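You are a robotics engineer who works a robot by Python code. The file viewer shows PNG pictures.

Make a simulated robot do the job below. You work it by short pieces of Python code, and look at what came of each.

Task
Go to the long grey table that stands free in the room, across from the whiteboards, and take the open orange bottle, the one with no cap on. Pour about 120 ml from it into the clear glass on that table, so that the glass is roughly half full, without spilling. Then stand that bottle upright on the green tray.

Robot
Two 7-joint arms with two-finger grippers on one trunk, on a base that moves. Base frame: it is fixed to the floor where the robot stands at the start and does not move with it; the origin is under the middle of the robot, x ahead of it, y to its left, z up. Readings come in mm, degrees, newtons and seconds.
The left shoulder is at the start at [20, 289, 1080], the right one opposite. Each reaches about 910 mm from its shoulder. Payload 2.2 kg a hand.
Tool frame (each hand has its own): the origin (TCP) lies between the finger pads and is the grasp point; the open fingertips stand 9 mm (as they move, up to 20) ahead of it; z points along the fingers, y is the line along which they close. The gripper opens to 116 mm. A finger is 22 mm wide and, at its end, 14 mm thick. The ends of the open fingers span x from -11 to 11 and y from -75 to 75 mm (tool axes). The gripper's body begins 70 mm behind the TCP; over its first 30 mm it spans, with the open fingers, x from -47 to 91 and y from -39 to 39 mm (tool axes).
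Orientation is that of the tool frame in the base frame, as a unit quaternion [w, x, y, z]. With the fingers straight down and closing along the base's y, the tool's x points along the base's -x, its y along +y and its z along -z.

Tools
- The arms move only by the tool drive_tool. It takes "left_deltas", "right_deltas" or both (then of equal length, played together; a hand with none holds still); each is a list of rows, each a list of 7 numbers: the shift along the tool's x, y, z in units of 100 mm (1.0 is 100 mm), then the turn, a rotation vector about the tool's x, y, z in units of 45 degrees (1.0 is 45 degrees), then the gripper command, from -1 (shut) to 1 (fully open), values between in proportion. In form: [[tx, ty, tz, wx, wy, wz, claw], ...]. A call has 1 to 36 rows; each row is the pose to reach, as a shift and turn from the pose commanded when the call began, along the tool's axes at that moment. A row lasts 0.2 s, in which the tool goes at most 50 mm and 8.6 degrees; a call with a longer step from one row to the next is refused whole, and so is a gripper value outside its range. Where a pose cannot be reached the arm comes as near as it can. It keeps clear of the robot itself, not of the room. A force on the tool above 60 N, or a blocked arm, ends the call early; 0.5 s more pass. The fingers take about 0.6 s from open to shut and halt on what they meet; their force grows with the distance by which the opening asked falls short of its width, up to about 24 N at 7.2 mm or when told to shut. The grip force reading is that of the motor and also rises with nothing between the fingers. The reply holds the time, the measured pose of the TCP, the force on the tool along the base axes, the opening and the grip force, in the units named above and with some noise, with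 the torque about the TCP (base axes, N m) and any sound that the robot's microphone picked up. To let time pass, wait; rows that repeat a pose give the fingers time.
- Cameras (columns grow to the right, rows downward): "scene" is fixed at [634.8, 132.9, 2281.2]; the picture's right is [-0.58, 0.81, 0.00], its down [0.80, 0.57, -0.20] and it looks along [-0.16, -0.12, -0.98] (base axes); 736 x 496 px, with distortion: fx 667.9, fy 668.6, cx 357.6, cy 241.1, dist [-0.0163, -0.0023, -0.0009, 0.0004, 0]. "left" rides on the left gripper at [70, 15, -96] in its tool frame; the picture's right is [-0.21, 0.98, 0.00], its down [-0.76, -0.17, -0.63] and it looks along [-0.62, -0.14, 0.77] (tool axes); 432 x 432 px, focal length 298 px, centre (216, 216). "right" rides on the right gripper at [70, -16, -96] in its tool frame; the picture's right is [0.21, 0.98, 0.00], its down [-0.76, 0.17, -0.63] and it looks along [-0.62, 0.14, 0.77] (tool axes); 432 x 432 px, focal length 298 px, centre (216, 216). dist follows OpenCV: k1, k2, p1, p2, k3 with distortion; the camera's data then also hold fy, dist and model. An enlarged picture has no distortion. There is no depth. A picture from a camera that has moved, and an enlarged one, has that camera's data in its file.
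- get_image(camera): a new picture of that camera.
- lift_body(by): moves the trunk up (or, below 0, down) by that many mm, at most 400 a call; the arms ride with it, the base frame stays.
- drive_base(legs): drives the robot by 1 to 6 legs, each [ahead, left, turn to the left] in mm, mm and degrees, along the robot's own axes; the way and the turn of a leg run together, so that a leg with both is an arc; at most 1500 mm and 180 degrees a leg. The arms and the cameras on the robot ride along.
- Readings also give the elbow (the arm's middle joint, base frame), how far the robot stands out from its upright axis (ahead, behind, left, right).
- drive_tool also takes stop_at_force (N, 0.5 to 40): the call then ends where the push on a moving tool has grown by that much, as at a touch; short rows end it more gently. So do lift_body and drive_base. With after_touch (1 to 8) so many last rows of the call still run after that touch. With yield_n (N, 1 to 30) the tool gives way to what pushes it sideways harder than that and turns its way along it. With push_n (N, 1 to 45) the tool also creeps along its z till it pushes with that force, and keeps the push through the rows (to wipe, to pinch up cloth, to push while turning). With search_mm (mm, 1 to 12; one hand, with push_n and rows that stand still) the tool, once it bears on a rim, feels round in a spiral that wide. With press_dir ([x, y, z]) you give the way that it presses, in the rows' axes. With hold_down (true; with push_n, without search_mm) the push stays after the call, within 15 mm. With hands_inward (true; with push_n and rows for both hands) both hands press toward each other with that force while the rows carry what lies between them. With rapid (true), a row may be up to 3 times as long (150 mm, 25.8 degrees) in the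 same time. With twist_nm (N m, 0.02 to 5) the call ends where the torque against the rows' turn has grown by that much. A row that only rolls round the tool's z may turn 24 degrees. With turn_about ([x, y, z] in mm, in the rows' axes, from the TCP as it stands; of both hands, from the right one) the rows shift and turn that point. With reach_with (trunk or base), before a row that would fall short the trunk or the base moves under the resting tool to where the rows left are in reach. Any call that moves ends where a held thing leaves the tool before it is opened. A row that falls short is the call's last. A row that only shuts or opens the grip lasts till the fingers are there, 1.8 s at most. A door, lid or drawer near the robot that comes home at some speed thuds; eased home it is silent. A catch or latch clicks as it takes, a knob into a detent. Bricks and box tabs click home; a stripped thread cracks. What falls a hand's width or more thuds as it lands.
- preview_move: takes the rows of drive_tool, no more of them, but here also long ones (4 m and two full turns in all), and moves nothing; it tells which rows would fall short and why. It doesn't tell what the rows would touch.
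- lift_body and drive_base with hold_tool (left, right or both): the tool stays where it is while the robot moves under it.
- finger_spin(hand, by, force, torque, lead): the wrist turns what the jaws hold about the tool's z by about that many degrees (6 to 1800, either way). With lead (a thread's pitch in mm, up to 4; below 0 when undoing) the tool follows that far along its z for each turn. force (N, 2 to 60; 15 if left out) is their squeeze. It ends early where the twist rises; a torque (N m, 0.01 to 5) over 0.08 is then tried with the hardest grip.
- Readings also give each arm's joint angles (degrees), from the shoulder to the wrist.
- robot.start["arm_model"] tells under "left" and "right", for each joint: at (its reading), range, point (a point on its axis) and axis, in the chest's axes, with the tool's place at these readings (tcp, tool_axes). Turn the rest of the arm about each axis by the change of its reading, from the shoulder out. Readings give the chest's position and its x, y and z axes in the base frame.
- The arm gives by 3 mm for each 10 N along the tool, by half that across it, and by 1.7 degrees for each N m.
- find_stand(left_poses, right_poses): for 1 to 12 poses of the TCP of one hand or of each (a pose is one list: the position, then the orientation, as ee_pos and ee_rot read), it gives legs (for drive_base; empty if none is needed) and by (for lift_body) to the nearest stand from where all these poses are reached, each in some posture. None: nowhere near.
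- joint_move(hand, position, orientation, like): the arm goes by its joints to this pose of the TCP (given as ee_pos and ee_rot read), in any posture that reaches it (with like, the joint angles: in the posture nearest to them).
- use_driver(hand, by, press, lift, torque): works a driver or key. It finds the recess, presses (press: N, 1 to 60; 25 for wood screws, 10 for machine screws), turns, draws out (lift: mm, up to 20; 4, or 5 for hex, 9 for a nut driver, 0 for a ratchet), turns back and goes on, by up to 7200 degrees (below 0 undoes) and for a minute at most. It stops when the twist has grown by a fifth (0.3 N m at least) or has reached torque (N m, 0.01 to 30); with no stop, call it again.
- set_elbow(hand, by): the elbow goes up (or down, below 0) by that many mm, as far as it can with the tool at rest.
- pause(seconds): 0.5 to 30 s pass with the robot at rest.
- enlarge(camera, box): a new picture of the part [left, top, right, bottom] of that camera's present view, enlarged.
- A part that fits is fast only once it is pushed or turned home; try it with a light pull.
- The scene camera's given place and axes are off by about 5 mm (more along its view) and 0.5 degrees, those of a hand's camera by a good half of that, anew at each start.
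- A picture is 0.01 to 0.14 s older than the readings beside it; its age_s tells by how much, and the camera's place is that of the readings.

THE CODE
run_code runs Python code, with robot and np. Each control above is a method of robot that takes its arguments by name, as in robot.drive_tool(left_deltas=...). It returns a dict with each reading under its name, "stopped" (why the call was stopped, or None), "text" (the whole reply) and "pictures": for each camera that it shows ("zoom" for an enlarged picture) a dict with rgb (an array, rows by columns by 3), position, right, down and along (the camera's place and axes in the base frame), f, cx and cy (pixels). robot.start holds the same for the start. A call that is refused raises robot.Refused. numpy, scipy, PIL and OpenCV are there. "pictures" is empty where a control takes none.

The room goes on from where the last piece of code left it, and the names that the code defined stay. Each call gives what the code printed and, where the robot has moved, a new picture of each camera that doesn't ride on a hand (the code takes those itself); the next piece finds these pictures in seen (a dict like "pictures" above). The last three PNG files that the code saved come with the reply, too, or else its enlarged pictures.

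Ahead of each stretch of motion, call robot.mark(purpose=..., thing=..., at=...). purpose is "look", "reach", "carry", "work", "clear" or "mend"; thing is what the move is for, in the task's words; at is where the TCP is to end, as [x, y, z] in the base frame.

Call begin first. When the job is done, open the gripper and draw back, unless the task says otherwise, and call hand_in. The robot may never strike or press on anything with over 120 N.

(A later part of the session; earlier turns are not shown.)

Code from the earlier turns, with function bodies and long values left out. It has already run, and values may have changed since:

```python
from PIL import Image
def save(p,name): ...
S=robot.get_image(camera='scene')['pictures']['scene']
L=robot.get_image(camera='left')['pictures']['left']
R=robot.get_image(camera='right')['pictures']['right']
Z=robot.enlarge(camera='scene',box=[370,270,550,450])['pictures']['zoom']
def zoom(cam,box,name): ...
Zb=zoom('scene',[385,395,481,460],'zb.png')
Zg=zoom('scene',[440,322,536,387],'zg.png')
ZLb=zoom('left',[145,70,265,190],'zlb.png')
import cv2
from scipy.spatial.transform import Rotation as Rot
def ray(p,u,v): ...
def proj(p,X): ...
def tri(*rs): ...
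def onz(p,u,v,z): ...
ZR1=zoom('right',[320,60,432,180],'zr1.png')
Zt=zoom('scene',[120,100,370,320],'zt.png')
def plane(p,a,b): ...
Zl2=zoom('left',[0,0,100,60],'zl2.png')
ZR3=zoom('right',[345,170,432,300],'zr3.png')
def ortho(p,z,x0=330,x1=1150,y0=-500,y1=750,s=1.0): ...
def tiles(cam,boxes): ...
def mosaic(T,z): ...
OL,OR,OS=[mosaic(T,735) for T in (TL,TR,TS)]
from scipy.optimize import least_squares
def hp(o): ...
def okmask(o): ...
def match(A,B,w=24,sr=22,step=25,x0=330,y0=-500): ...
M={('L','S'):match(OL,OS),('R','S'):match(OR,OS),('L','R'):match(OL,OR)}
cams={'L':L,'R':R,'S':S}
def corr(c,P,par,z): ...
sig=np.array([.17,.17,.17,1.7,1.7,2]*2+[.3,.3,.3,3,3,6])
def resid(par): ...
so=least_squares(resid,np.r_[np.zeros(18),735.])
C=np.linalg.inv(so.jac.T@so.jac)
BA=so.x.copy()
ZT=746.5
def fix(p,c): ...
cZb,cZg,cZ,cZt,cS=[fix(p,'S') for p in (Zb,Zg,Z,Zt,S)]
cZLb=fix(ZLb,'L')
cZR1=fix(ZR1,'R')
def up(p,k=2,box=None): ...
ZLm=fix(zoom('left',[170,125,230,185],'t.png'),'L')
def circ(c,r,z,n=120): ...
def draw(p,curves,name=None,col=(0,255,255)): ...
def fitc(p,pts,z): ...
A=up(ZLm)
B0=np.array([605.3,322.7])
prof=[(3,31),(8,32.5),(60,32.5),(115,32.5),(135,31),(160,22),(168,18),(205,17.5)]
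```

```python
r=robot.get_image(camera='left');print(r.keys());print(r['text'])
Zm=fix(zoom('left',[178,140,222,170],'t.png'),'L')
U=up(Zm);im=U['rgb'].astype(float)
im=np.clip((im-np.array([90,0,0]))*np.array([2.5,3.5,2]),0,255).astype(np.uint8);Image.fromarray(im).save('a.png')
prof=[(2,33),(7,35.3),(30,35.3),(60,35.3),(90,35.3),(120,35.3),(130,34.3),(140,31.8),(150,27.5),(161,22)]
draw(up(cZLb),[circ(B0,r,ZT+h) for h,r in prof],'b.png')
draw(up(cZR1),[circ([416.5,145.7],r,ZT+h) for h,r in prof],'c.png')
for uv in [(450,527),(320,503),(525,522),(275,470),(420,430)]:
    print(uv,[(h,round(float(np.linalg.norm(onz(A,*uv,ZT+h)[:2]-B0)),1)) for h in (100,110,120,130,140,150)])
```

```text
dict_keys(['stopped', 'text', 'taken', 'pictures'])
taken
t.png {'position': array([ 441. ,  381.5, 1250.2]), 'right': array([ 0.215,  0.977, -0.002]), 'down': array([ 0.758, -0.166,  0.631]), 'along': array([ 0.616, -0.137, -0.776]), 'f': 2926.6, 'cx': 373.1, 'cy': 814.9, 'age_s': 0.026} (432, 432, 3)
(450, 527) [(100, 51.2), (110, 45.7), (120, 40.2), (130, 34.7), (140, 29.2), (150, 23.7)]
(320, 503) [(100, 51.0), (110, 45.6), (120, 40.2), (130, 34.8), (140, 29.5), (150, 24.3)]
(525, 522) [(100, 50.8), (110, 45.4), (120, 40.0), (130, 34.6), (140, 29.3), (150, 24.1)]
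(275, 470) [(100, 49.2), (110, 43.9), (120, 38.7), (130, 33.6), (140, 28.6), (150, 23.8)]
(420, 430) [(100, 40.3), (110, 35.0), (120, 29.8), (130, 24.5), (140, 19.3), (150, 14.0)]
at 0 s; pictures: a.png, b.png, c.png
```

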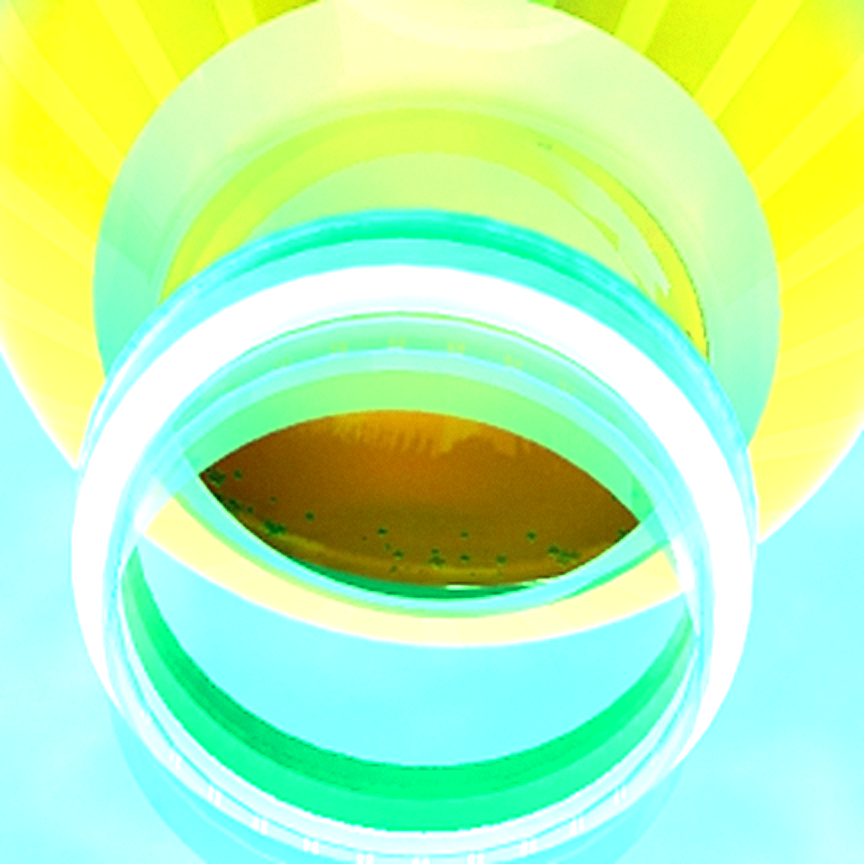

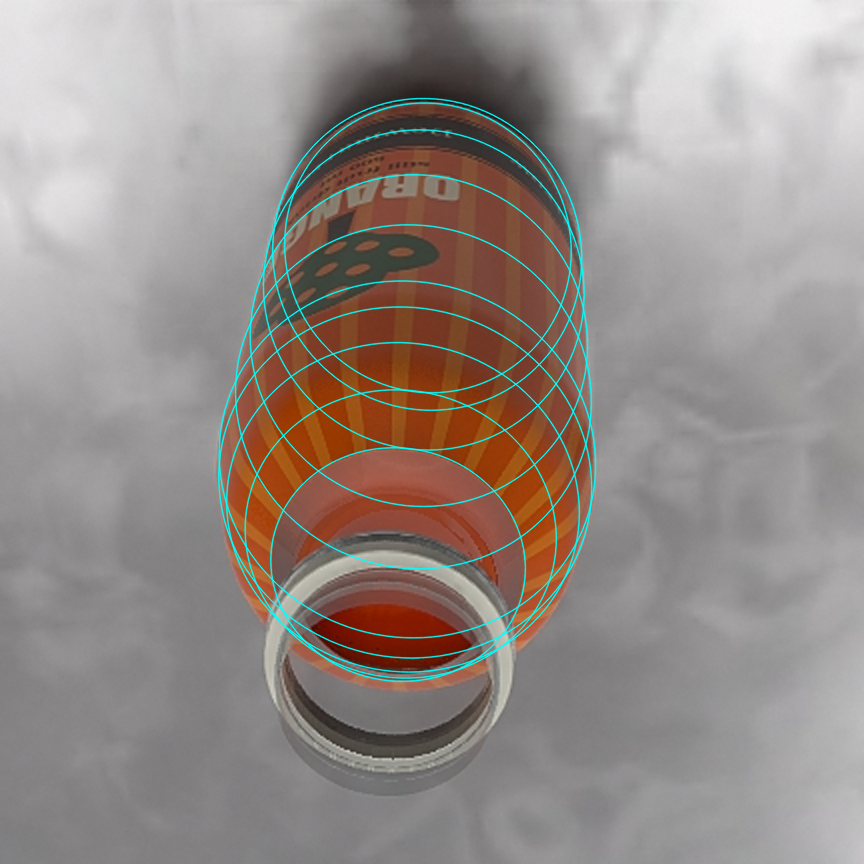

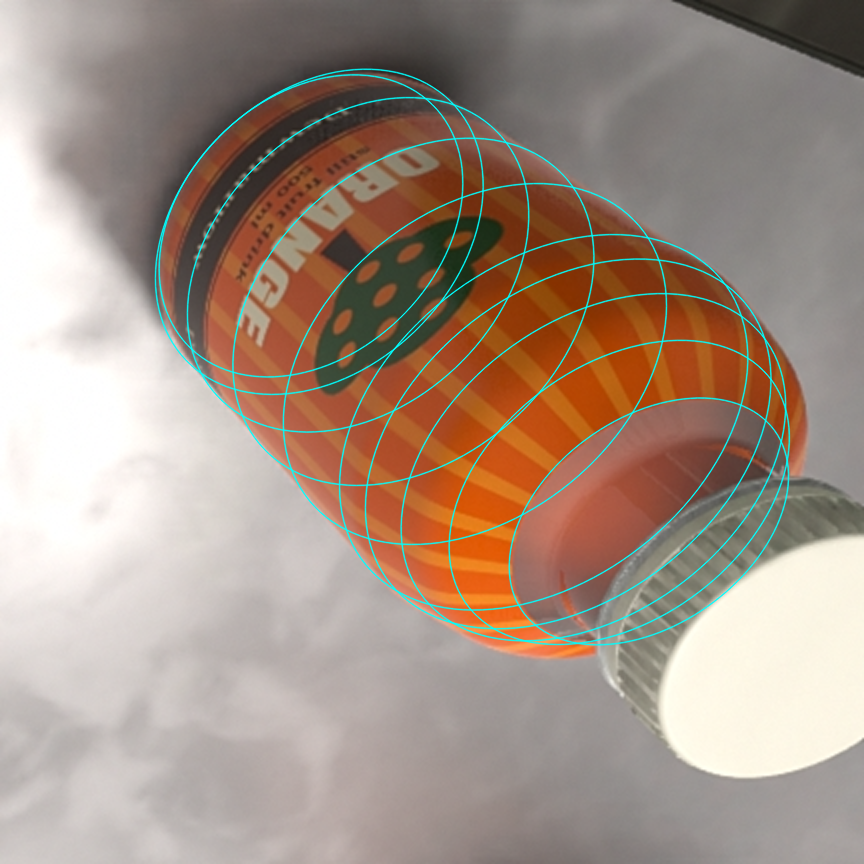

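```python
prof=[(0,31),(3,33.5),(8,35),(30,35),(60,34.8),(90,34.8),(120,34.8),(128,35.2),(136,35),(145,32.5),(153,28),(161,22),(168,17.5),(206.5,17.3)]
draw(up(cZLb),[circ(B0,r,ZT+h) for h,r in prof[6:]],'b.png')
draw(up(cZR1),[circ([416.5,145.7],r,ZT+h) for h,r in prof[6:]],'c.png')
HB=206.5
hh=np.arange(2.25,HB,0.5);rr=np.interp(hh,*zip(*prof))-np.where(hh>168,1.8,0.8)
def Vol(th,head=0):
    t=np.radians(th);lev=HB*np.cos(t)-15.5*np.sin(t)+head
    u=np.clip((hh*np.cos(t)-lev)/np.sin(t)/rr,-1,1)
    return float(np.sum(rr**2*(np.arccos(u)-u*np.sqrt(1-u*u)))*0.5/1000)
print('total',np.sum(np.pi*rr**2)*0.5e-3,'at132',np.sum(np.pi*rr[hh<132]**2)*0.5e-3)
print([(t,round(Vol(t))) for t in (30,40,45,50,55,60,62,64,66,68,70,72,74,76,78,80,82,84)])
def Rq(q): return Rot.from_quat([q[1],q[2],q[3],q[0]])
def qR(Rr): q=Rr.as_quat();return [float(q[3]),float(q[0]),float(q[1]),float(q[2])]
def grip_R(yaw,pitch):
    f=np.array([np.cos(np.radians(yaw)),np.sin(np.radians(yaw)),0]);u=np.array([0,0,1.]);p=np.radians(pitch)
    z=f*np.cos(p)-u*np.sin(p);x=u*np.cos(p)+f*np.sin(p)
    return Rot.from_matrix(np.c_[x,np.cross(z,x),z]),f
def rows(P0,R0,poses,g):
    gs=np.broadcast_to(g,len(poses))
    return [[*map(float,R0.inv().apply(np.array(P)-P0)/100),*map(float,np.degrees((R0.inv()*Rr).as_rotvec())/45),float(c)] for (P,Rr),c in zip(poses,gs)]
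P0=np.array(robot.start['left_ee_pos']);R0=Rq(robot.start['left_ee_rot'])
G0=np.array([412.5,334.5])
for yaw in (-35,-50,-65):
    Rg,f=grip_R(yaw,15);Pg=np.r_[B0,ZT+88]+5*f
    rt=np.cross(f,[0,0,1.])
    lipT=Rg.inv().apply(np.r_[B0,ZT+HB]+17*rt-Pg)
    ps=[(Pg-Rg.apply([0,0,110])+[0,0,60],Rg),(Pg,Rg),(Pg+[0,0,60],Rg)]
    for th,h in ((55,150),(80,108)):
        Rp=Rot.from_rotvec(f*np.radians(th))*Rg
        ps.append((np.r_[G0,ZT+h]-10*rt-Rp.apply(lipT),Rp))
    print(yaw,[p.round() for p,_ in ps])
    r=robot.preview_move(left_deltas=rows(P0,R0,ps,1));print(r['text'],r.keys())
```

```text
total 592.8662781353621 at132 473.41004374382754
[(30, 586), (40, 583), (45, 581), (50, 579), (55, 574), (60, 561), (62, 554), (64, 546), (66, 536), (68, 524), (70, 509), (72, 490), (74, 466), (76, 435), (78, 396), (80, 351), (82, 305), (84, 257)]
-35 [array([522., 381., 923.]), array([609., 320., 834.]), array([609., 320., 894.]), array([484., 427., 842.]), array([491., 438., 851.])]
every row is in reach dict_keys(['stopped', 'text', 'every row is in reach', 'pictures'])
-50 [array([540., 400., 923.]), array([609., 319., 834.]), array([609., 319., 894.]), array([505., 406., 842.]), array([515., 414., 851.])]
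every row is in reach dict_keys(['stopped', 'text', 'every row is in reach', 'pictures'])
-65 [array([563., 414., 923.]), array([607., 318., 834.]), array([607., 318., 894.]), array([520., 379., 842.]), array([532., 385., 851.])]
every row is in reach dict_keys(['stopped', 'text', 'every row is in reach', 'pictures'])
at 0 s; pictures: scene, b.png, c.png
```

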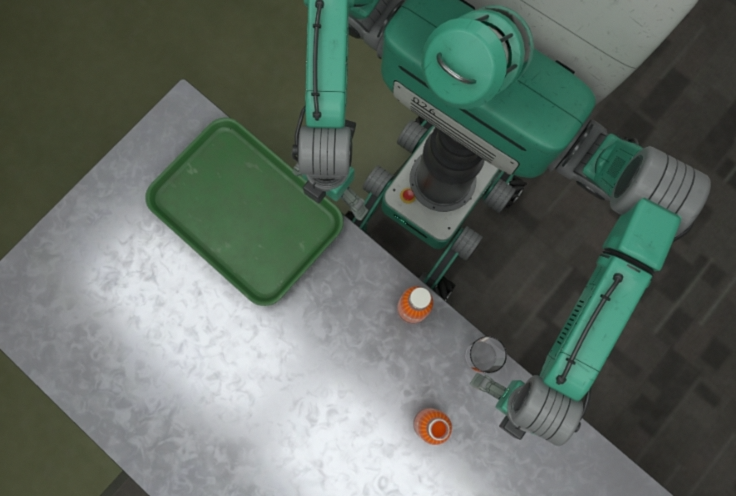

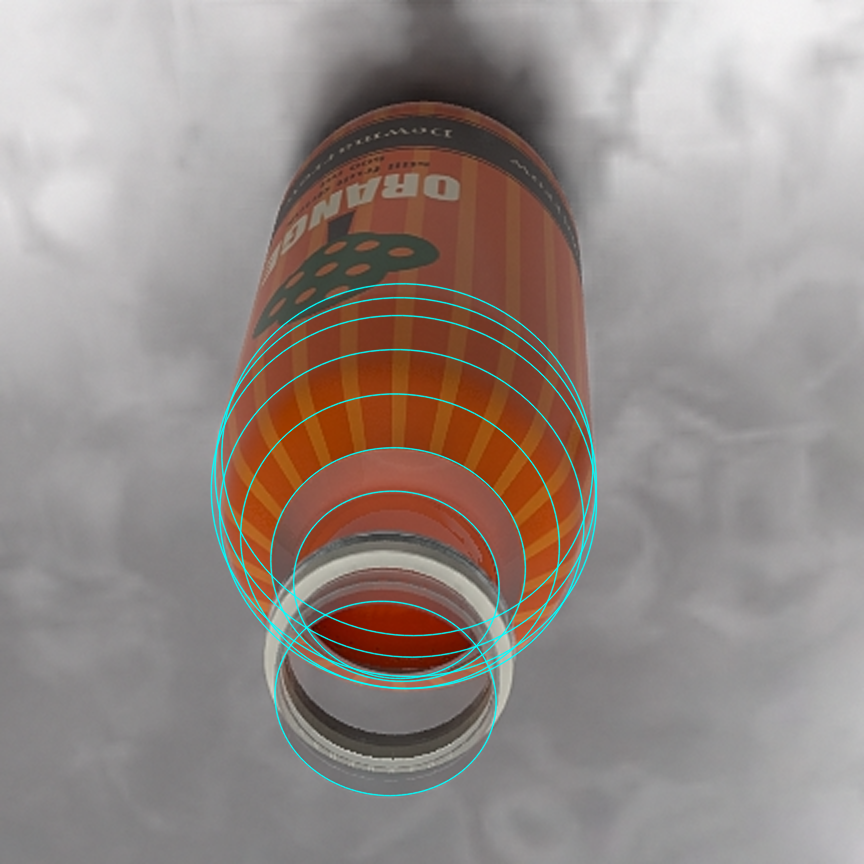

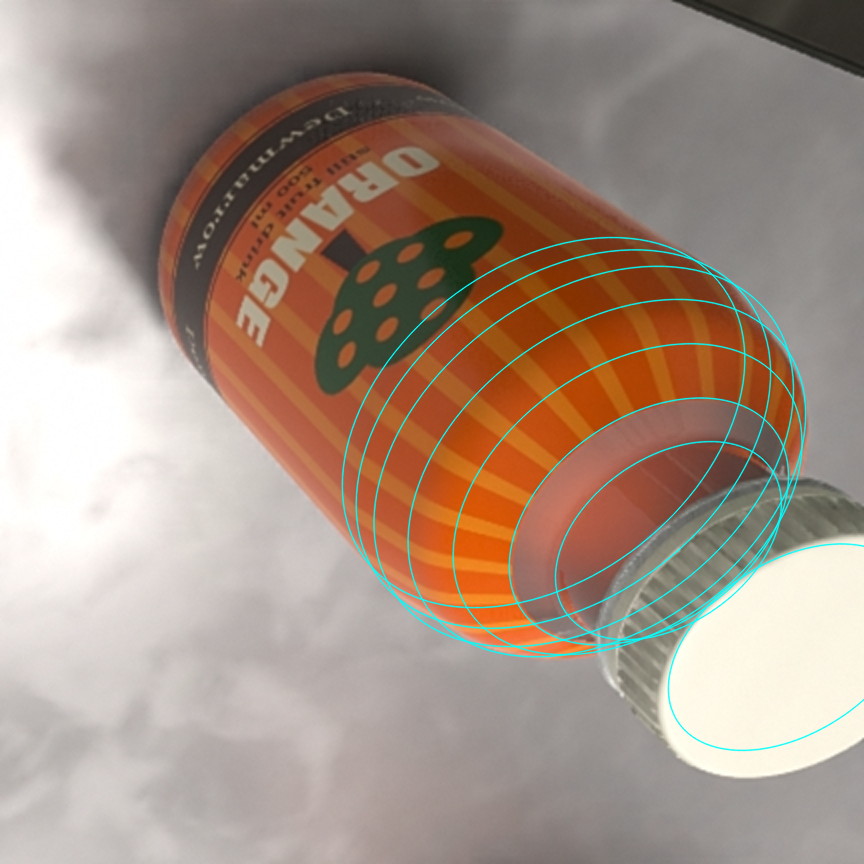

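```python
from scipy.spatial.transform import Slerp
YAW=-55
Rg,f=grip_R(YAW,15);rt=np.cross(f,[0,0,1.]);HG=86
Pg=np.r_[B0,ZT+HG]+5*f
Ppre=Pg-Rg.apply([0,0,95])
def bez(pts,t):
    pts=[np.array(p,float) for p in pts]
    while len(pts)>1: pts=[a*(1-t)+b*t for a,b in zip(pts,pts[1:])]
    return pts[0]
def ease(n,a=0.25,b=0.25):
    t=(np.arange(n)+0.5)/n;v=np.minimum(1,np.minimum(t/a if a else 1,(1-t)/b if b else 1));s=np.cumsum(v);return s/s[-1]
def slerp(Ra,Rb,t): return Ra*Rot.from_rotvec((Ra.inv()*Rb).as_rotvec()*t)
camT={k:R0.inv().apply(np.array(L[k])) for k in('right','down','along')};camP=R0.inv().apply(np.array(L['position'])-P0)
def lcam(P,Rr): return dict(position=P+Rr.apply(camP),f=298.1,cx=216,cy=216,**{k:Rr.apply(v) for k,v in camT.items()})
hand=np.array([[x,y,z] for x in(-11,11) for y in(-75,-57,57,75) for z in(12,-20,-50)]+[[x,y,z] for x in(-47,0,47,91) for y in(-45,0,45) for z in(-70,-100,-130)]+[[x,y,z] for x in(-55,0,55) for y in(-55,0,55) for z in(-170,-210,-250)],float)
def dcyl(X,c,r,top):
    a=np.linalg.norm(X[:,:2]-c,axis=1)-r;b=X[:,2]-top
    return np.where((a<0)&(b<0),np.maximum(a,b),np.hypot(np.maximum(a,0),np.maximum(b,0))).min()
B1=np.array([416.5,145.7])
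print(np.degrees((R0.inv()*Rg).magnitude()))
path=[(bez([P0,P0+[0,50,-90],Ppre-Rg.apply([0,0,60])+[0,0,50],Ppre],t),slerp(R0,Rg,t)) for t in ease(22,.2,.2)]
for i,(P,Rr) in enumerate(path):
    X=P+Rr.apply(hand)
    print(i,P.round(),proj(lcam(P,Rr),[np.r_[G0,ZT],np.r_[G0,ZT+90]]).round().ravel(),round(dcyl(X,G0,40,ZT+95)),round(dcyl(X,B0,35,ZT+207)),round(X[:,2].min()-ZT))
print(robot.preview_move(left_deltas=rows(P0,R0,path,1))['text'])
```

```text
136.92002230994552
0 [ 512.  368. 1152.] [179. -44. 170. -48.] 304 193 393
1 [ 512.  370. 1147.] [188. -42. 178. -46.] 301 189 386
2 [ 512.  375. 1138.] [203. -38. 193. -43.] 293 182 373
3 [ 512.  381. 1125.] [224. -31. 212. -39.] 278 170 355
4 [ 512.  388. 1108.] [248. -21. 235. -32.] 259 156 333
5 [ 513.  395. 1090.] [271. -11. 257. -24.] 239 140 310
6 [ 514.  401. 1071.] [292.   1. 278. -17.] 218 125 288
7 [ 515.  406. 1053.] [312.  14. 298.  -9.] 198 109 266
8 [ 517.  411. 1034.] [332.  28. 319.  -1.] 178 93 245
9 [ 519.  414. 1015.] [351.  43. 340.   8.] 159 78 225
10 [521. 417. 996.] [370.  58. 362.  16.] 139 64 205
11 [524. 418. 978.] [388.  75. 386.  26.] 120 53 187
12 [526. 419. 960.] [407.  94. 411.  37.] 102 48 170
13 [530. 419. 942.] [425. 115. 439.  49.] 85 44 155
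14 [533. 417. 925.] [443. 139. 471.  65.] 69 48 141
15 [537. 415. 909.] [462. 166. 507.  85.] 56 53 128
16 [541. 411. 894.] [480. 198. 547. 111.] 46 56 118
17 [546. 406. 880.] [497. 235. 593. 145.] 41 57 107
18 [550. 401. 869.] [510. 270. 634. 181.] 41 58 96
19 [553. 397. 862.] [518. 297. 667. 213.] 40 58 89
20 [555. 395. 858.] [522. 316. 688. 235.] 39 57 85
21 [556. 394. 857.] [524. 322. 695. 243.] 38 57 83
every row is in reach
at 0 s; pictures: scene
```

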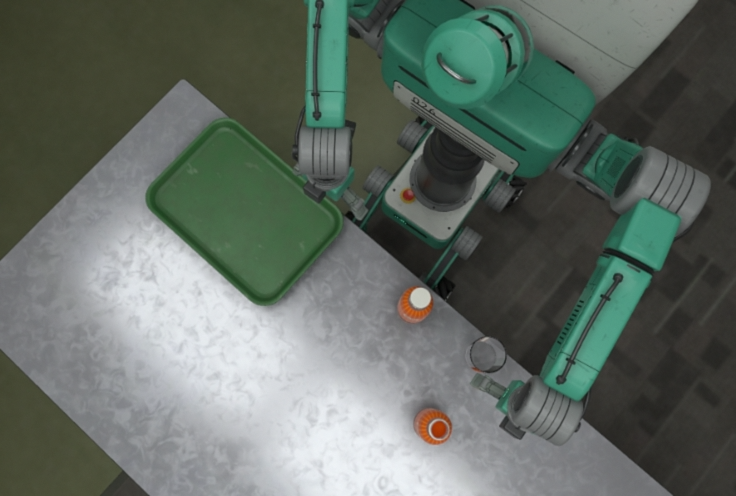

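```python
ctrl=[P0,P0+[-5,55,-90],Ppre-Rg.apply([0,0,75])+[0,0,45],Ppre]
def appr(t): return bez(ctrl,t),grip_R(180+125*(t+0.25*t*(1-t)),90-75*t)[0]
for t in np.linspace(0,1,21):
    P,Rr=appr(t);X=P+Rr.apply(hand)
    uv=proj(lcam(P,Rr),np.r_[circ(G0,35,ZT),circ(G0,40,ZT+90)])
    print(round(t,2),P.round(),uv.min(0).round(),uv.max(0).round(),round(dcyl(X,G0,40,ZT+95)),round(dcyl(X,B0,35,ZT+207)),round(X[:,2].min()-ZT))
```

```text
0.0 [ 512.  367. 1154.] [ 127. -105.] [204.  -2.] 305 195 396
0.05 [ 511.  375. 1140.] [136. -84.] [213.  15.] 293 179 381
0.1 [ 510.  382. 1126.] [146. -67.] [222.  30.] 281 162 366
0.15 [ 510.  390. 1110.] [155. -52.] [231.  42.] 268 145 350
0.2 [ 510.  396. 1095.] [165. -39.] [242.  54.] 256 128 334
0.25 [ 510.  402. 1079.] [175. -28.] [253.  67.] 242 111 317
0.3 [ 511.  408. 1062.] [187. -19.] [267.  79.] 226 95 301
0.35 [ 512.  413. 1046.] [200. -10.] [282.  91.] 210 80 284
0.4 [ 513.  417. 1029.] [214.  -2.] [298. 102.] 193 66 267
0.45 [ 514.  420. 1013.] [230.   6.] [317. 114.] 176 56 250
0.5 [516. 423. 996.] [247.  14.] [338. 126.] 160 50 233
0.55 [518. 425. 980.] [265.  23.] [362. 139.] 142 44 217
0.6 [521. 426. 964.] [283.  32.] [388. 153.] 125 44 201
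0.65 [523. 426. 948.] [300.  43.] [417. 169.] 107 50 185
0.7 [527. 424. 933.] [317.  54.] [450. 186.] 91 56 170
0.75 [530. 422. 918.] [336.  66.] [488. 207.] 75 60 156
0.8 [535. 419. 904.] [355.  79.] [534. 230.] 61 61 142
0.85 [539. 415. 891.] [376.  94.] [590. 258.] 50 62 129
0.9 [544. 409. 879.] [398. 111.] [664. 292.] 42 62 115
0.95 [550. 402. 867.] [422. 131.] [770. 336.] 41 60 99
1.0 [556. 394. 857.] [449. 154.] [940. 394.] 38 57 83
at 0 s; pictures: none, as the robot has not moved
```

```python
cur=[P0.copy(),R0];log=[]
def show(r):
    for k in ('stopped','time_s','left_ee_pos','left_ee_rot','left_wrist_force','left_wrist_torque','left_finger_gap','left_grip_force','left_joint angles','left_elbow','chest position'): print(k,r.get(k))
def go(poses,g,**kw):
    r=robot.drive_tool(left_deltas=rows(cur[0],cur[1],poses,g),**kw);log.append(r)
    Pm,Rm=np.array(r['left_ee_pos']),Rq(r['left_ee_rot'])
    if r['stopped'] is None: cur[:]=[np.array(poses[-1][0],float),poses[-1][1]]
    else: cur[:]=[Pm,Rm]
    print('\n'.join(l for l in r['text'].split('\n') if not l.startswith('right_')))
    print('err',Pm-poses[-1][0],np.degrees((Rm*poses[-1][1].inv()).as_rotvec()))
    return r
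robot.mark(purpose='reach',thing='the open orange bottle',at=[float(x) for x in Pg])
r=go([appr(0.62*t) for t in ease(15,.2,.12)],1)
L1=robot.get_image(camera='left')['pictures']['left'];save(up(L1),'a.png')
ZG1=zoom('left',[270,20,420,170],'t.png');save(up(ZG1),'b.png')
```

```text
time_s: 4.1
left_ee_pos: [520.0, 423.0, 959.5]
left_ee_rot: [-0.292, -0.618, 0.679, -0.267]
left_wrist_force: [0.4, 0.3, -0.7]
left_wrist_torque: [0.01, 0.01, 0.0]
left_finger_gap: 114.2
left_grip_force: 0.0
left_joint angles: [134.6, 23.8, -17.2, 78.3, 34.4, -82.4, 42.3]
left_elbow: [273.1, 444.1, 1291.1]
left joints allow a turn about the tool's z of: [260.0, -150.0]
trunk travel left (down, up): [-223.0, 267.0]
robot x, y, heading: [-0.2, -0.2, -0.0]
stands out: [595.0, 295.0, 639.0, 355.0]
chest position: [3.3, 2.1, 1078.4]
chest axes: [[1.0, 0.0, -0.0035], [0.0, 1.0, -0.0022], [0.0035, 0.0022, 1.0]]
err [-1.74  -2.76   2.288] [-0.135 -0.084 -0.207]
t.png {'position': array([ 505.6,  444.6, 1075.8]), 'right': array([-0.959,  0.235, -0.159]), 'down': array([ 0.255,  0.96 , -0.113]), 'along': array([ 0.126, -0.148, -0.981]), 'f': 858.5, 'cx': -155.5, 'cy': 564.5, 'age_s': 0.034} (432, 432, 3)
at 4 s; pictures: scene, a.png, t.png, b.png
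```

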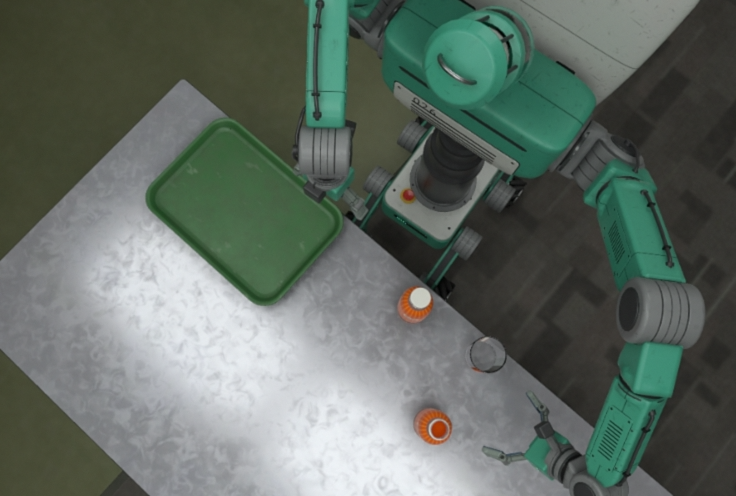

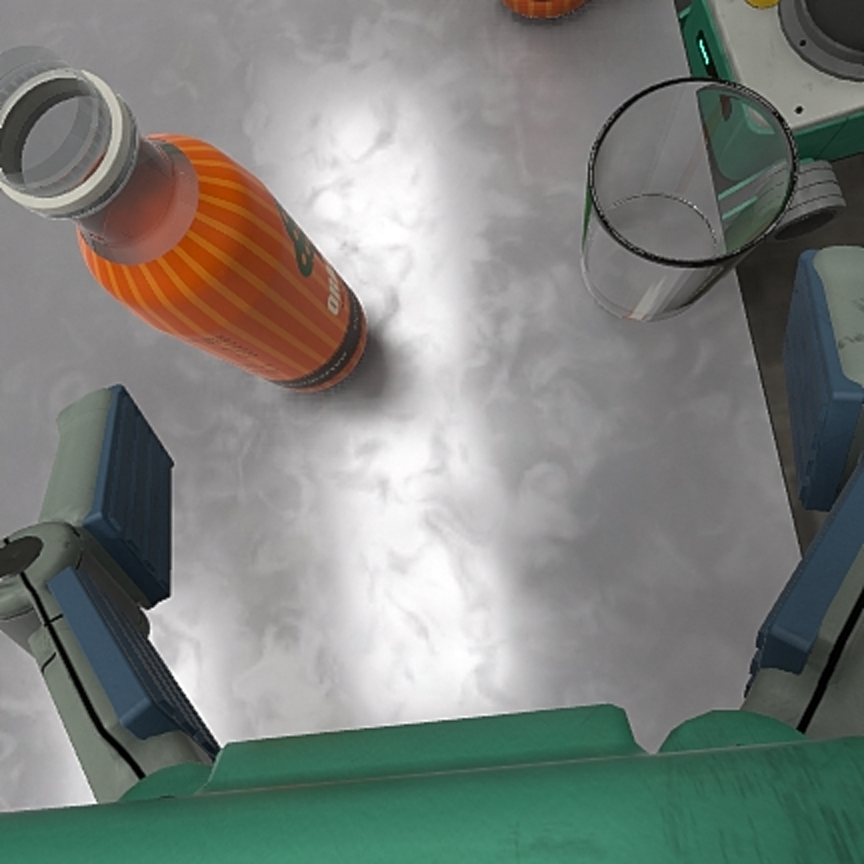

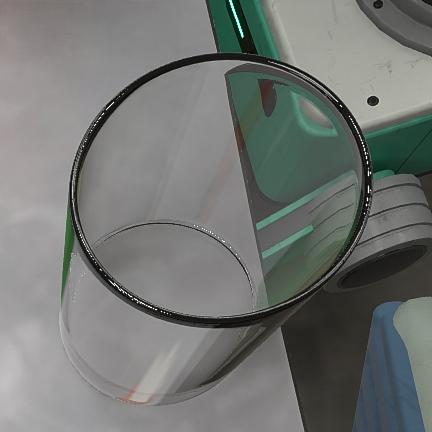

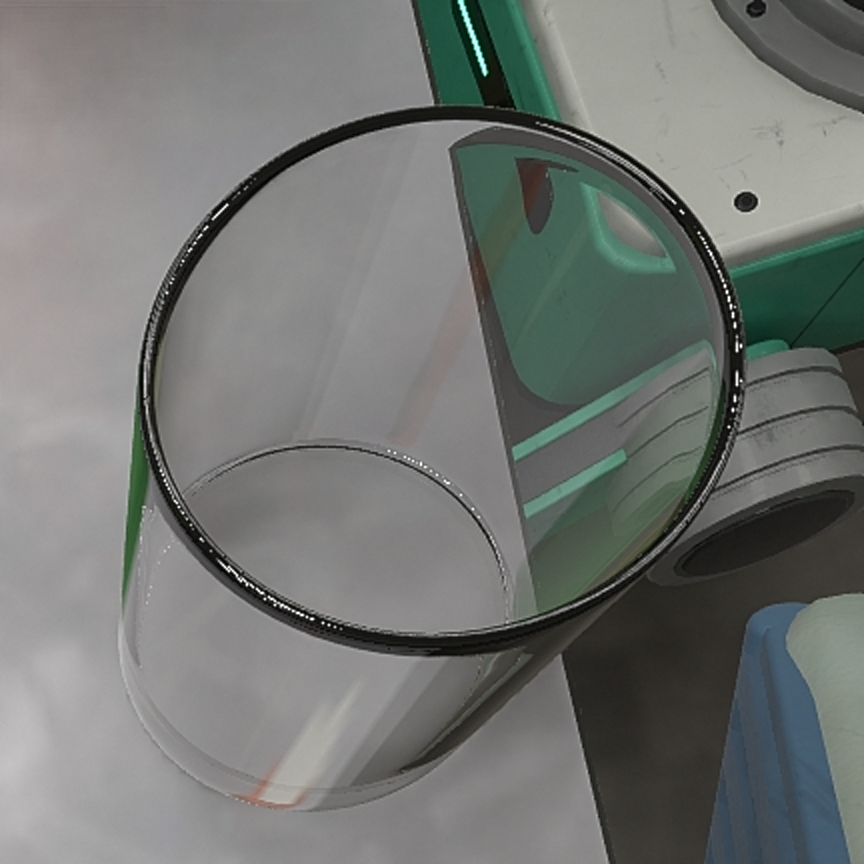

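```python
P1,R1=np.array(r['left_ee_pos']),Rq(r['left_ee_rot'])
T1=tiles('left',[[x,y,x+180,y+180] for x in (60,230) for y in (0,170)])
O1=mosaic(T1,735)
M2=dict(M);M2[('M','S')]=match(O1,OS,step=15);M2[('M','L')]=match(O1,OL,step=15);M2[('M','R')]=match(O1,OR,step=15)
print({k:len(v) for k,v in M2.items()})
cams['M']=L1;dR=R1*R0.inv()
def camerr(c,par):
    if c=='M': return dR.apply(par[0:3])+par[19:22],dR.apply(par[3:6])+par[22:25]
    if c=='L': return par[0:3]+par[25:28],par[3:6]+par[28:31]
    i='LRS'.index(c);return par[6*i:6*i+3],par[6*i+3:6*i+6]
def corr2(c,P,par):
    w,t=camerr(c,par);o=np.array(cams[c]['position'])
    d=Rot.from_rotvec(np.radians(w)).apply(np.c_[P,np.full(len(P),735.)]-o);o=o+t
    return (o+d*((par[18]-o[2])/d[:,2:3]))[:,:2]
def resid2(par):
    r=[par[:18]/sig,par[19:31]/np.array([.07]*3+[.3]*3+[.07]*3+[.3]*3)]
    for (a,b),m in M2.items():
        e=(corr2(a,m[:,:2],par)-corr2(b,m[:,2:4],par)).ravel()/0.5
        r.append(np.sign(e)*np.sqrt(np.log1p(e*e)))
    return np.concatenate(r)
so=least_squares(resid2,np.r_[BA,np.zeros(12)]);BA2=so.x
print(so.x[:18].reshape(3,6),so.x[18:]);print(np.sqrt(np.diag(np.linalg.inv(so.jac.T@so.jac)))[:19],np.median(np.abs(so.fun[30:])))
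def fix2(p,c,Rr=None):
    if Rr is None: w,t=camerr(c,BA2)
    else: d=Rr*R0.inv();w,t=d.apply(BA2[:3]),d.apply(BA2[3:6])
    q=dict(p);Q=Rot.from_rotvec(np.radians(w))
    for k in('right','down','along'): q[k]=Q.apply(np.array(p[k]))
    q['position']=np.array(p['position'])+t;return q
cG=up(fix2(ZG1,'M'));cZg=fix2(Zg,'S');cZb=fix2(Zb,'S')
for z in (835,840,845,850,855): print('rim',z,fitc(cZg,[(229,250),(370,107),(511,250),(372,392),(270,150),(470,150),(470,351),(271,350)],z)[0],fitc(cG,[(139,380),(450,104),(747,360),(250,173),(650,163),(450,652),(215,567),(670,546)],z))
for z in (745,750,755,760): print('bottom',z,fitc(cG,[(118,640),(135,716),(200,784),(300,811),(400,790)],z),'inner',fitc(cG,[(190,496),(250,459),(330,445),(420,468),(480,525),(503,595)],z),fitc(cZg,[(429,260),(320,149),(395,180),(400,337),(325,374),(280,154)],z)[0])
print('collar',tri(ray(cZb,413,264.5),ray(fix2(ZLb,'L'),194.5,330),ray(up(fix2(L1,'M')),57,138)))
draw(up(fix2(L1,'M')),[circ(B0,r_,ZT+h) for h,r_ in prof],'a.png');
```

```text
{('L', 'S'): 87, ('R', 'S'): 222, ('L', 'R'): 84, ('M', 'S'): 43, ('M', 'L'): 50, ('M', 'R'): 21}
[[-0.025  0.008  0.06   2.686 -2.713 -1.445]
 [ 0.044 -0.11   0.035 -3.572 -1.214  1.044]
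 [-0.022  0.521  0.193 -1.255  3.048 14.093]] [743.096   0.015   0.005  -0.006  -0.14    0.256   0.478  -0.013   0.016
   0.01    0.264  -0.248  -0.536]
[0.063 0.06  0.1   0.641 0.695 1.196 0.023 0.025 0.091 0.898 1.183 1.194
 0.074 0.089 0.091 2.314 1.989 2.751 1.452] 0.3167413972302776
rim 835 [412.412 333.882  39.769] (array([412.227, 333.405,  40.044]), np.float64(0.4441781660579167))
rim 840 [413.169 333.204  39.633] (array([414.241, 335.755,  39.204]), np.float64(0.43485982182537697))
rim 845 [413.926 332.526  39.497] (array([416.255, 338.104,  38.364]), np.float64(0.42554147740170123))
rim 850 [414.683 331.849  39.361] (array([418.269, 340.454,  37.524]), np.float64(0.4162231330799173))
rim 855 [415.44  331.171  39.225] (array([420.284, 342.803,  36.684]), np.float64(0.4069047885813646))
bottom 745 (array([412.791, 333.983,  34.956]), np.float64(0.26274846349858194)) inner (array([409.761, 330.462,  33.539]), np.float64(0.15418190839309887)) [410.616 335.263  33.223]
bottom 750 (array([414.245, 335.68 ,  34.424]), np.float64(0.25874724179004716)) inner (array([411.26 , 332.212,  33.028]), np.float64(0.15183397472292626)) [411.335 334.62   33.115]
bottom 755 (array([415.698, 337.376,  33.891]), np.float64(0.2547460210317922)) inner (array([412.76 , 333.962,  32.517]), np.float64(0.14948604155558343)) [412.054 333.977  33.008]
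bottom 760 (array([417.152, 339.073,  33.359]), np.float64(0.25074479958474427)) inner (array([414.26 , 335.712,  32.006]), np.float64(0.14713810766185276)) [412.773 333.334  32.901]
collar (array([605.83 , 321.568, 939.614]), [0.5, 0.8, 0.6])
at 4 s; pictures: a.png
```

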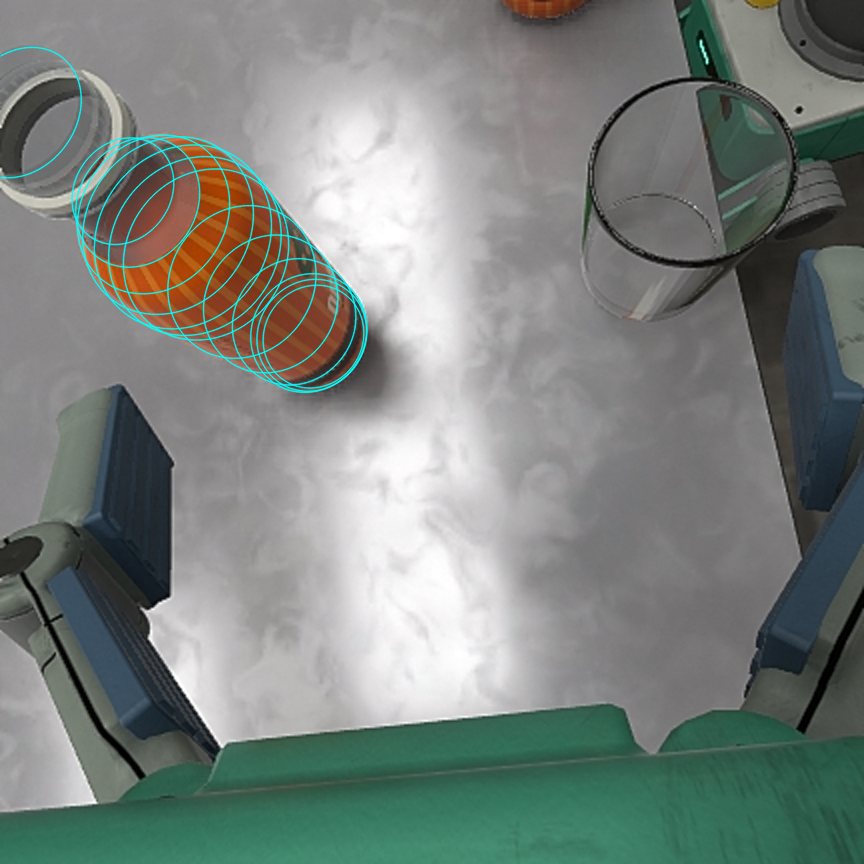

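```python
ZTab=743.5;B0=np.array([605.7,322.0]);G0=np.array([412.5,333.8]);ZRIM=837.;ZTOP=953.
Pg=np.r_[B0,ZTab+86]+7*f
Ppre=Pg-Rg.apply([0,0,95])
cur[:]=[P1,R1]
c2=[P1,P1+[10,2,-55],Pg-Rg.apply([0,0,120]),Pg-Rg.apply([0,0,85]),Pg]
ps=[]
for t in ease(20,.15,.35):
    s=min(1,t/0.62);s=1-(1-s)**1.3
    ps.append((bez(c2,t),slerp(R1,Rg,s)))
prev=cur
for P,Rr in ps:
    X=P+Rr.apply(hand)
    print(P.round(),round(np.linalg.norm(P-prev[0])),round(np.degrees((Rr*prev[1].inv()).magnitude()),1),round(dcyl(X,G0,40,ZRIM)),round(min(dcyl(X,B0,35,900),dcyl(X,B0,22,ZTOP))),round(X[:,2].min()-ZTab));prev=(P,Rr)
print(robot.preview_move(left_deltas=rows(*cur,ps,1))['text'])
```

```text
[520. 423. 957.] 2 1.1 119 58 197
[522. 423. 950.] 7 3.4 111 61 189
[524. 423. 938.] 12 5.5 97 67 176
[527. 422. 925.] 14 6.4 82 66 163
[531. 420. 913.] 13 6.1 69 64 150
[534. 417. 901.] 12 5.8 58 64 139
[538. 413. 891.] 12 5.4 50 64 130
[543. 408. 882.] 11 5.0 45 63 118
[547. 403. 874.] 11 4.5 44 61 106
[553. 396. 866.] 12 3.8 43 58 97
[559. 388. 859.] 12 2.0 42 52 89
[566. 378. 853.] 13 0.0 41 44 83
[574. 367. 848.] 14 0.0 40 35 77
[582. 356. 843.] 15 0.0 42 28 72
[590. 345. 839.] 14 0.0 47 24 68
[596. 335. 836.] 12 0.0 53 22 65
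[602. 327. 833.] 10 0.0 59 22 62
[606. 321. 831.] 8 0.0 64 20 60
[609. 318. 830.] 5 0.0 67 15 59
[610. 316. 830.] 2 0.0 67 13 59
every row is in reach
at 4 s; pictures: scene
```

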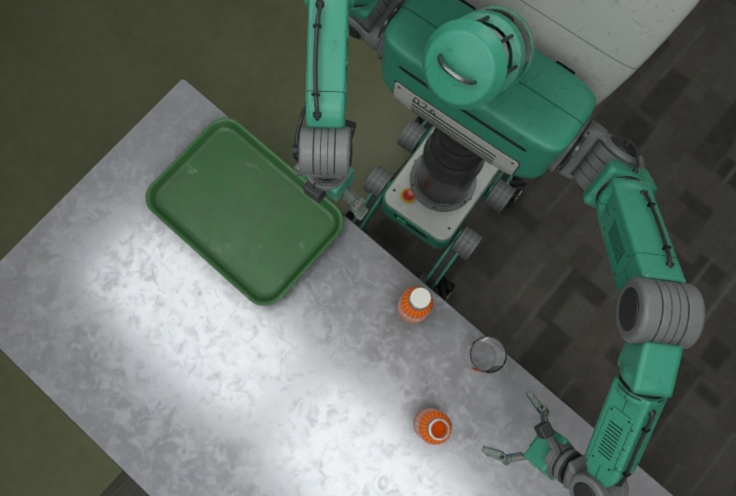

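```python
Pg=np.r_[B0,ZTab+86]+5*f
c2=[P1,P1+[10,2,-55],Pg-Rg.apply([0,0,120]),Pg-Rg.apply([0,0,85]),Pg]
ps=[(bez(c2,t),slerp(R1,Rg,1-(1-min(1,t/0.62))**1.3)) for t in ease(18,.15,.35)]
r=go(ps,1)
L2=robot.get_image(camera='left')['pictures']['left']
draw(up(fix2(L2,None,Rq(r['left_ee_rot']))),[circ(B0,r_,ZT+h) for h,r_ in prof[:8]],'a.png')
Z2=zoom('scene',[380,380,550,495],'b.png')
```

```text
time_s: 8.0
left_ee_pos: [608.9, 321.4, 831.3]
left_ee_rot: [0.28, 0.705, -0.367, 0.54]
left_wrist_force: [-0.7, -0.2, -0.4]
left_wrist_torque: [-0.02, -0.01, -0.01]
left_finger_gap: 114.2
left_grip_force: 0.0
left_joint angles: [113.3, 37.7, 10.0, 89.2, 77.9, -52.9, 24.2]
left_elbow: [299.4, 507.2, 1168.7]
left joints allow a turn about the tool's z of: [280.0, -140.0]
trunk travel left (down, up): [-223.0, 267.0]
robot x, y, heading: [-0.2, -0.2, -0.0]
stands out: [676.0, 295.0, 584.0, 355.0]
chest position: [3.5, 2.1, 1078.3]
chest axes: [[1.0, 0.0, -0.0037], [0.0, 1.0, -0.0022], [0.0037, 0.0022, 1.0]]
err [0.332 3.496 1.8  ] [0.17  0.01  0.068]
b.png {'position': array([ 634.8,  132.9, 2281.2]), 'right': array([-0.583,  0.812,  0.   ]), 'down': array([ 0.796,  0.571, -0.203]), 'along': array([-0.165, -0.118, -0.979]), 'f': 2875.1, 'cx': -96.1, 'cy': -598.0, 'age_s': 0.048} (499, 736, 3)
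at 8 s; pictures: scene, a.png, b.png
```

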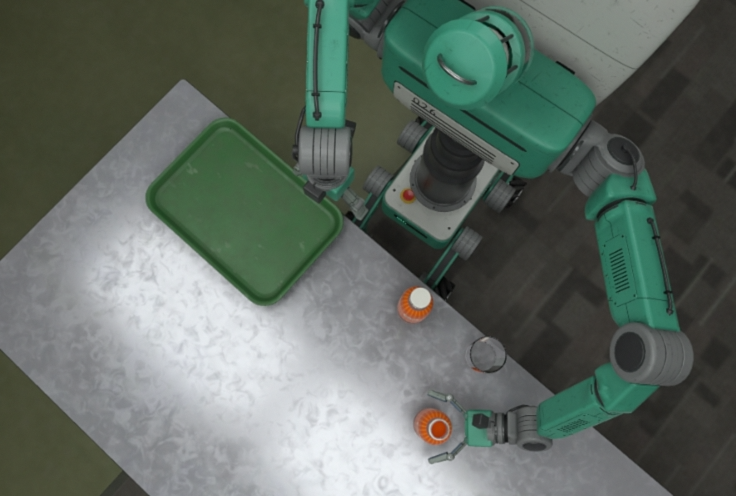

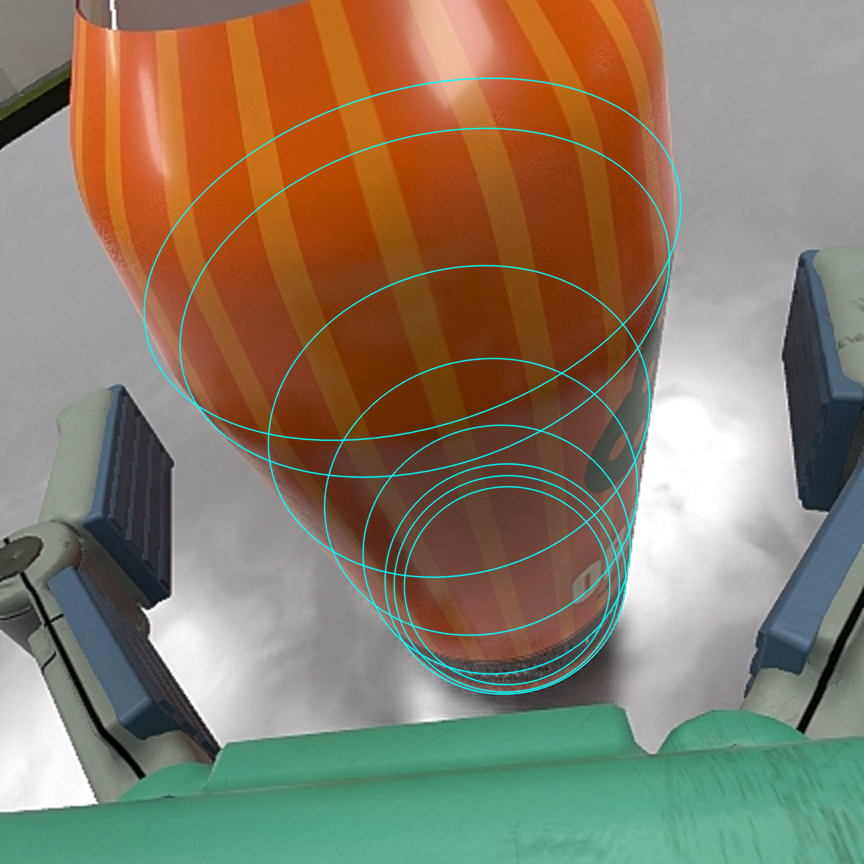

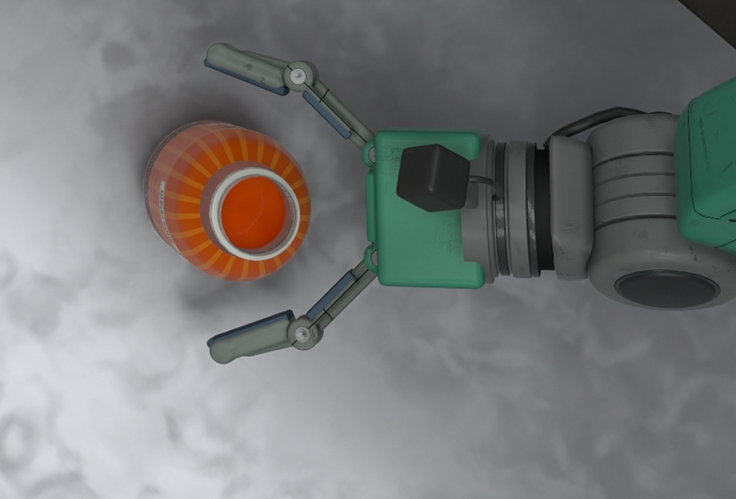

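```python
cur[:]=[np.array(r['left_ee_pos']),Rg]
Pa=cur[0].copy();Pg=np.r_[B0,ZTab+86]+9*f-0.4*rt
ps=[(Pa+(Pg-Pa)*t,Rg) for t in (0.45,0.85,1,1,1)]
r=go(ps,[0.8,0.55,0.35,0.15,-1])
L3=robot.get_image(camera='left')['pictures']['left']
draw(up(fix2(L3,None,Rq(r['left_ee_rot']))),[circ(B0,r_,ZT+h) for h,r_ in prof[:8]],'a.png')
Z3=zoom('scene',[395,385,515,467],'t.png')
draw(fix2(Z3,'S'),[circ(B0,20.4,940.5),circ(B0,35,752)],'b.png');
```

```text
time_s: 10.0
left_ee_pos: [610.6, 314.2, 828.9]
left_ee_rot: [0.28, 0.704, -0.366, 0.541]
left_wrist_force: [1.0, 0.3, -0.1]
left_mean force: [-0.15, -0.17, -0.02]
left_wrist_torque: [0.07, -0.02, 0.01]
left_finger_gap: 64.2
left_grip_force: 24.3
left_joint angles: [112.5, 37.2, 11.0, 88.8, 78.6, -52.5, 23.8]
left_elbow: [303.4, 503.6, 1163.4]
left joints allow a turn about the tool's z of: [280.0, -140.0]
trunk travel left (down, up): [-223.0, 267.0]
robot x, y, heading: [-0.2, -0.2, -0.0]
stands out: [660.0, 295.0, 581.0, 355.0]
chest position: [3.5, 2.0, 1078.3]
chest axes: [[1.0, 0.0, -0.0037], [0.0, 1.0, -0.0021], [0.0037, 0.0021, 1.0]]
err [-0.59  -0.657 -0.6  ] [ 0.034 -0.1    0.139]
t.png {'position': array([ 634.8,  132.9, 2281.2]), 'right': array([-0.583,  0.812,  0.   ]), 'down': array([ 0.796,  0.571, -0.203]), 'along': array([-0.165, -0.118, -0.979]), 'f': 4039.7, 'cx': -222.8, 'cy': -870.9, 'age_s': 0.049} (499, 736, 3)
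at 10 s; pictures: scene, a.png, t.png, b.png
```

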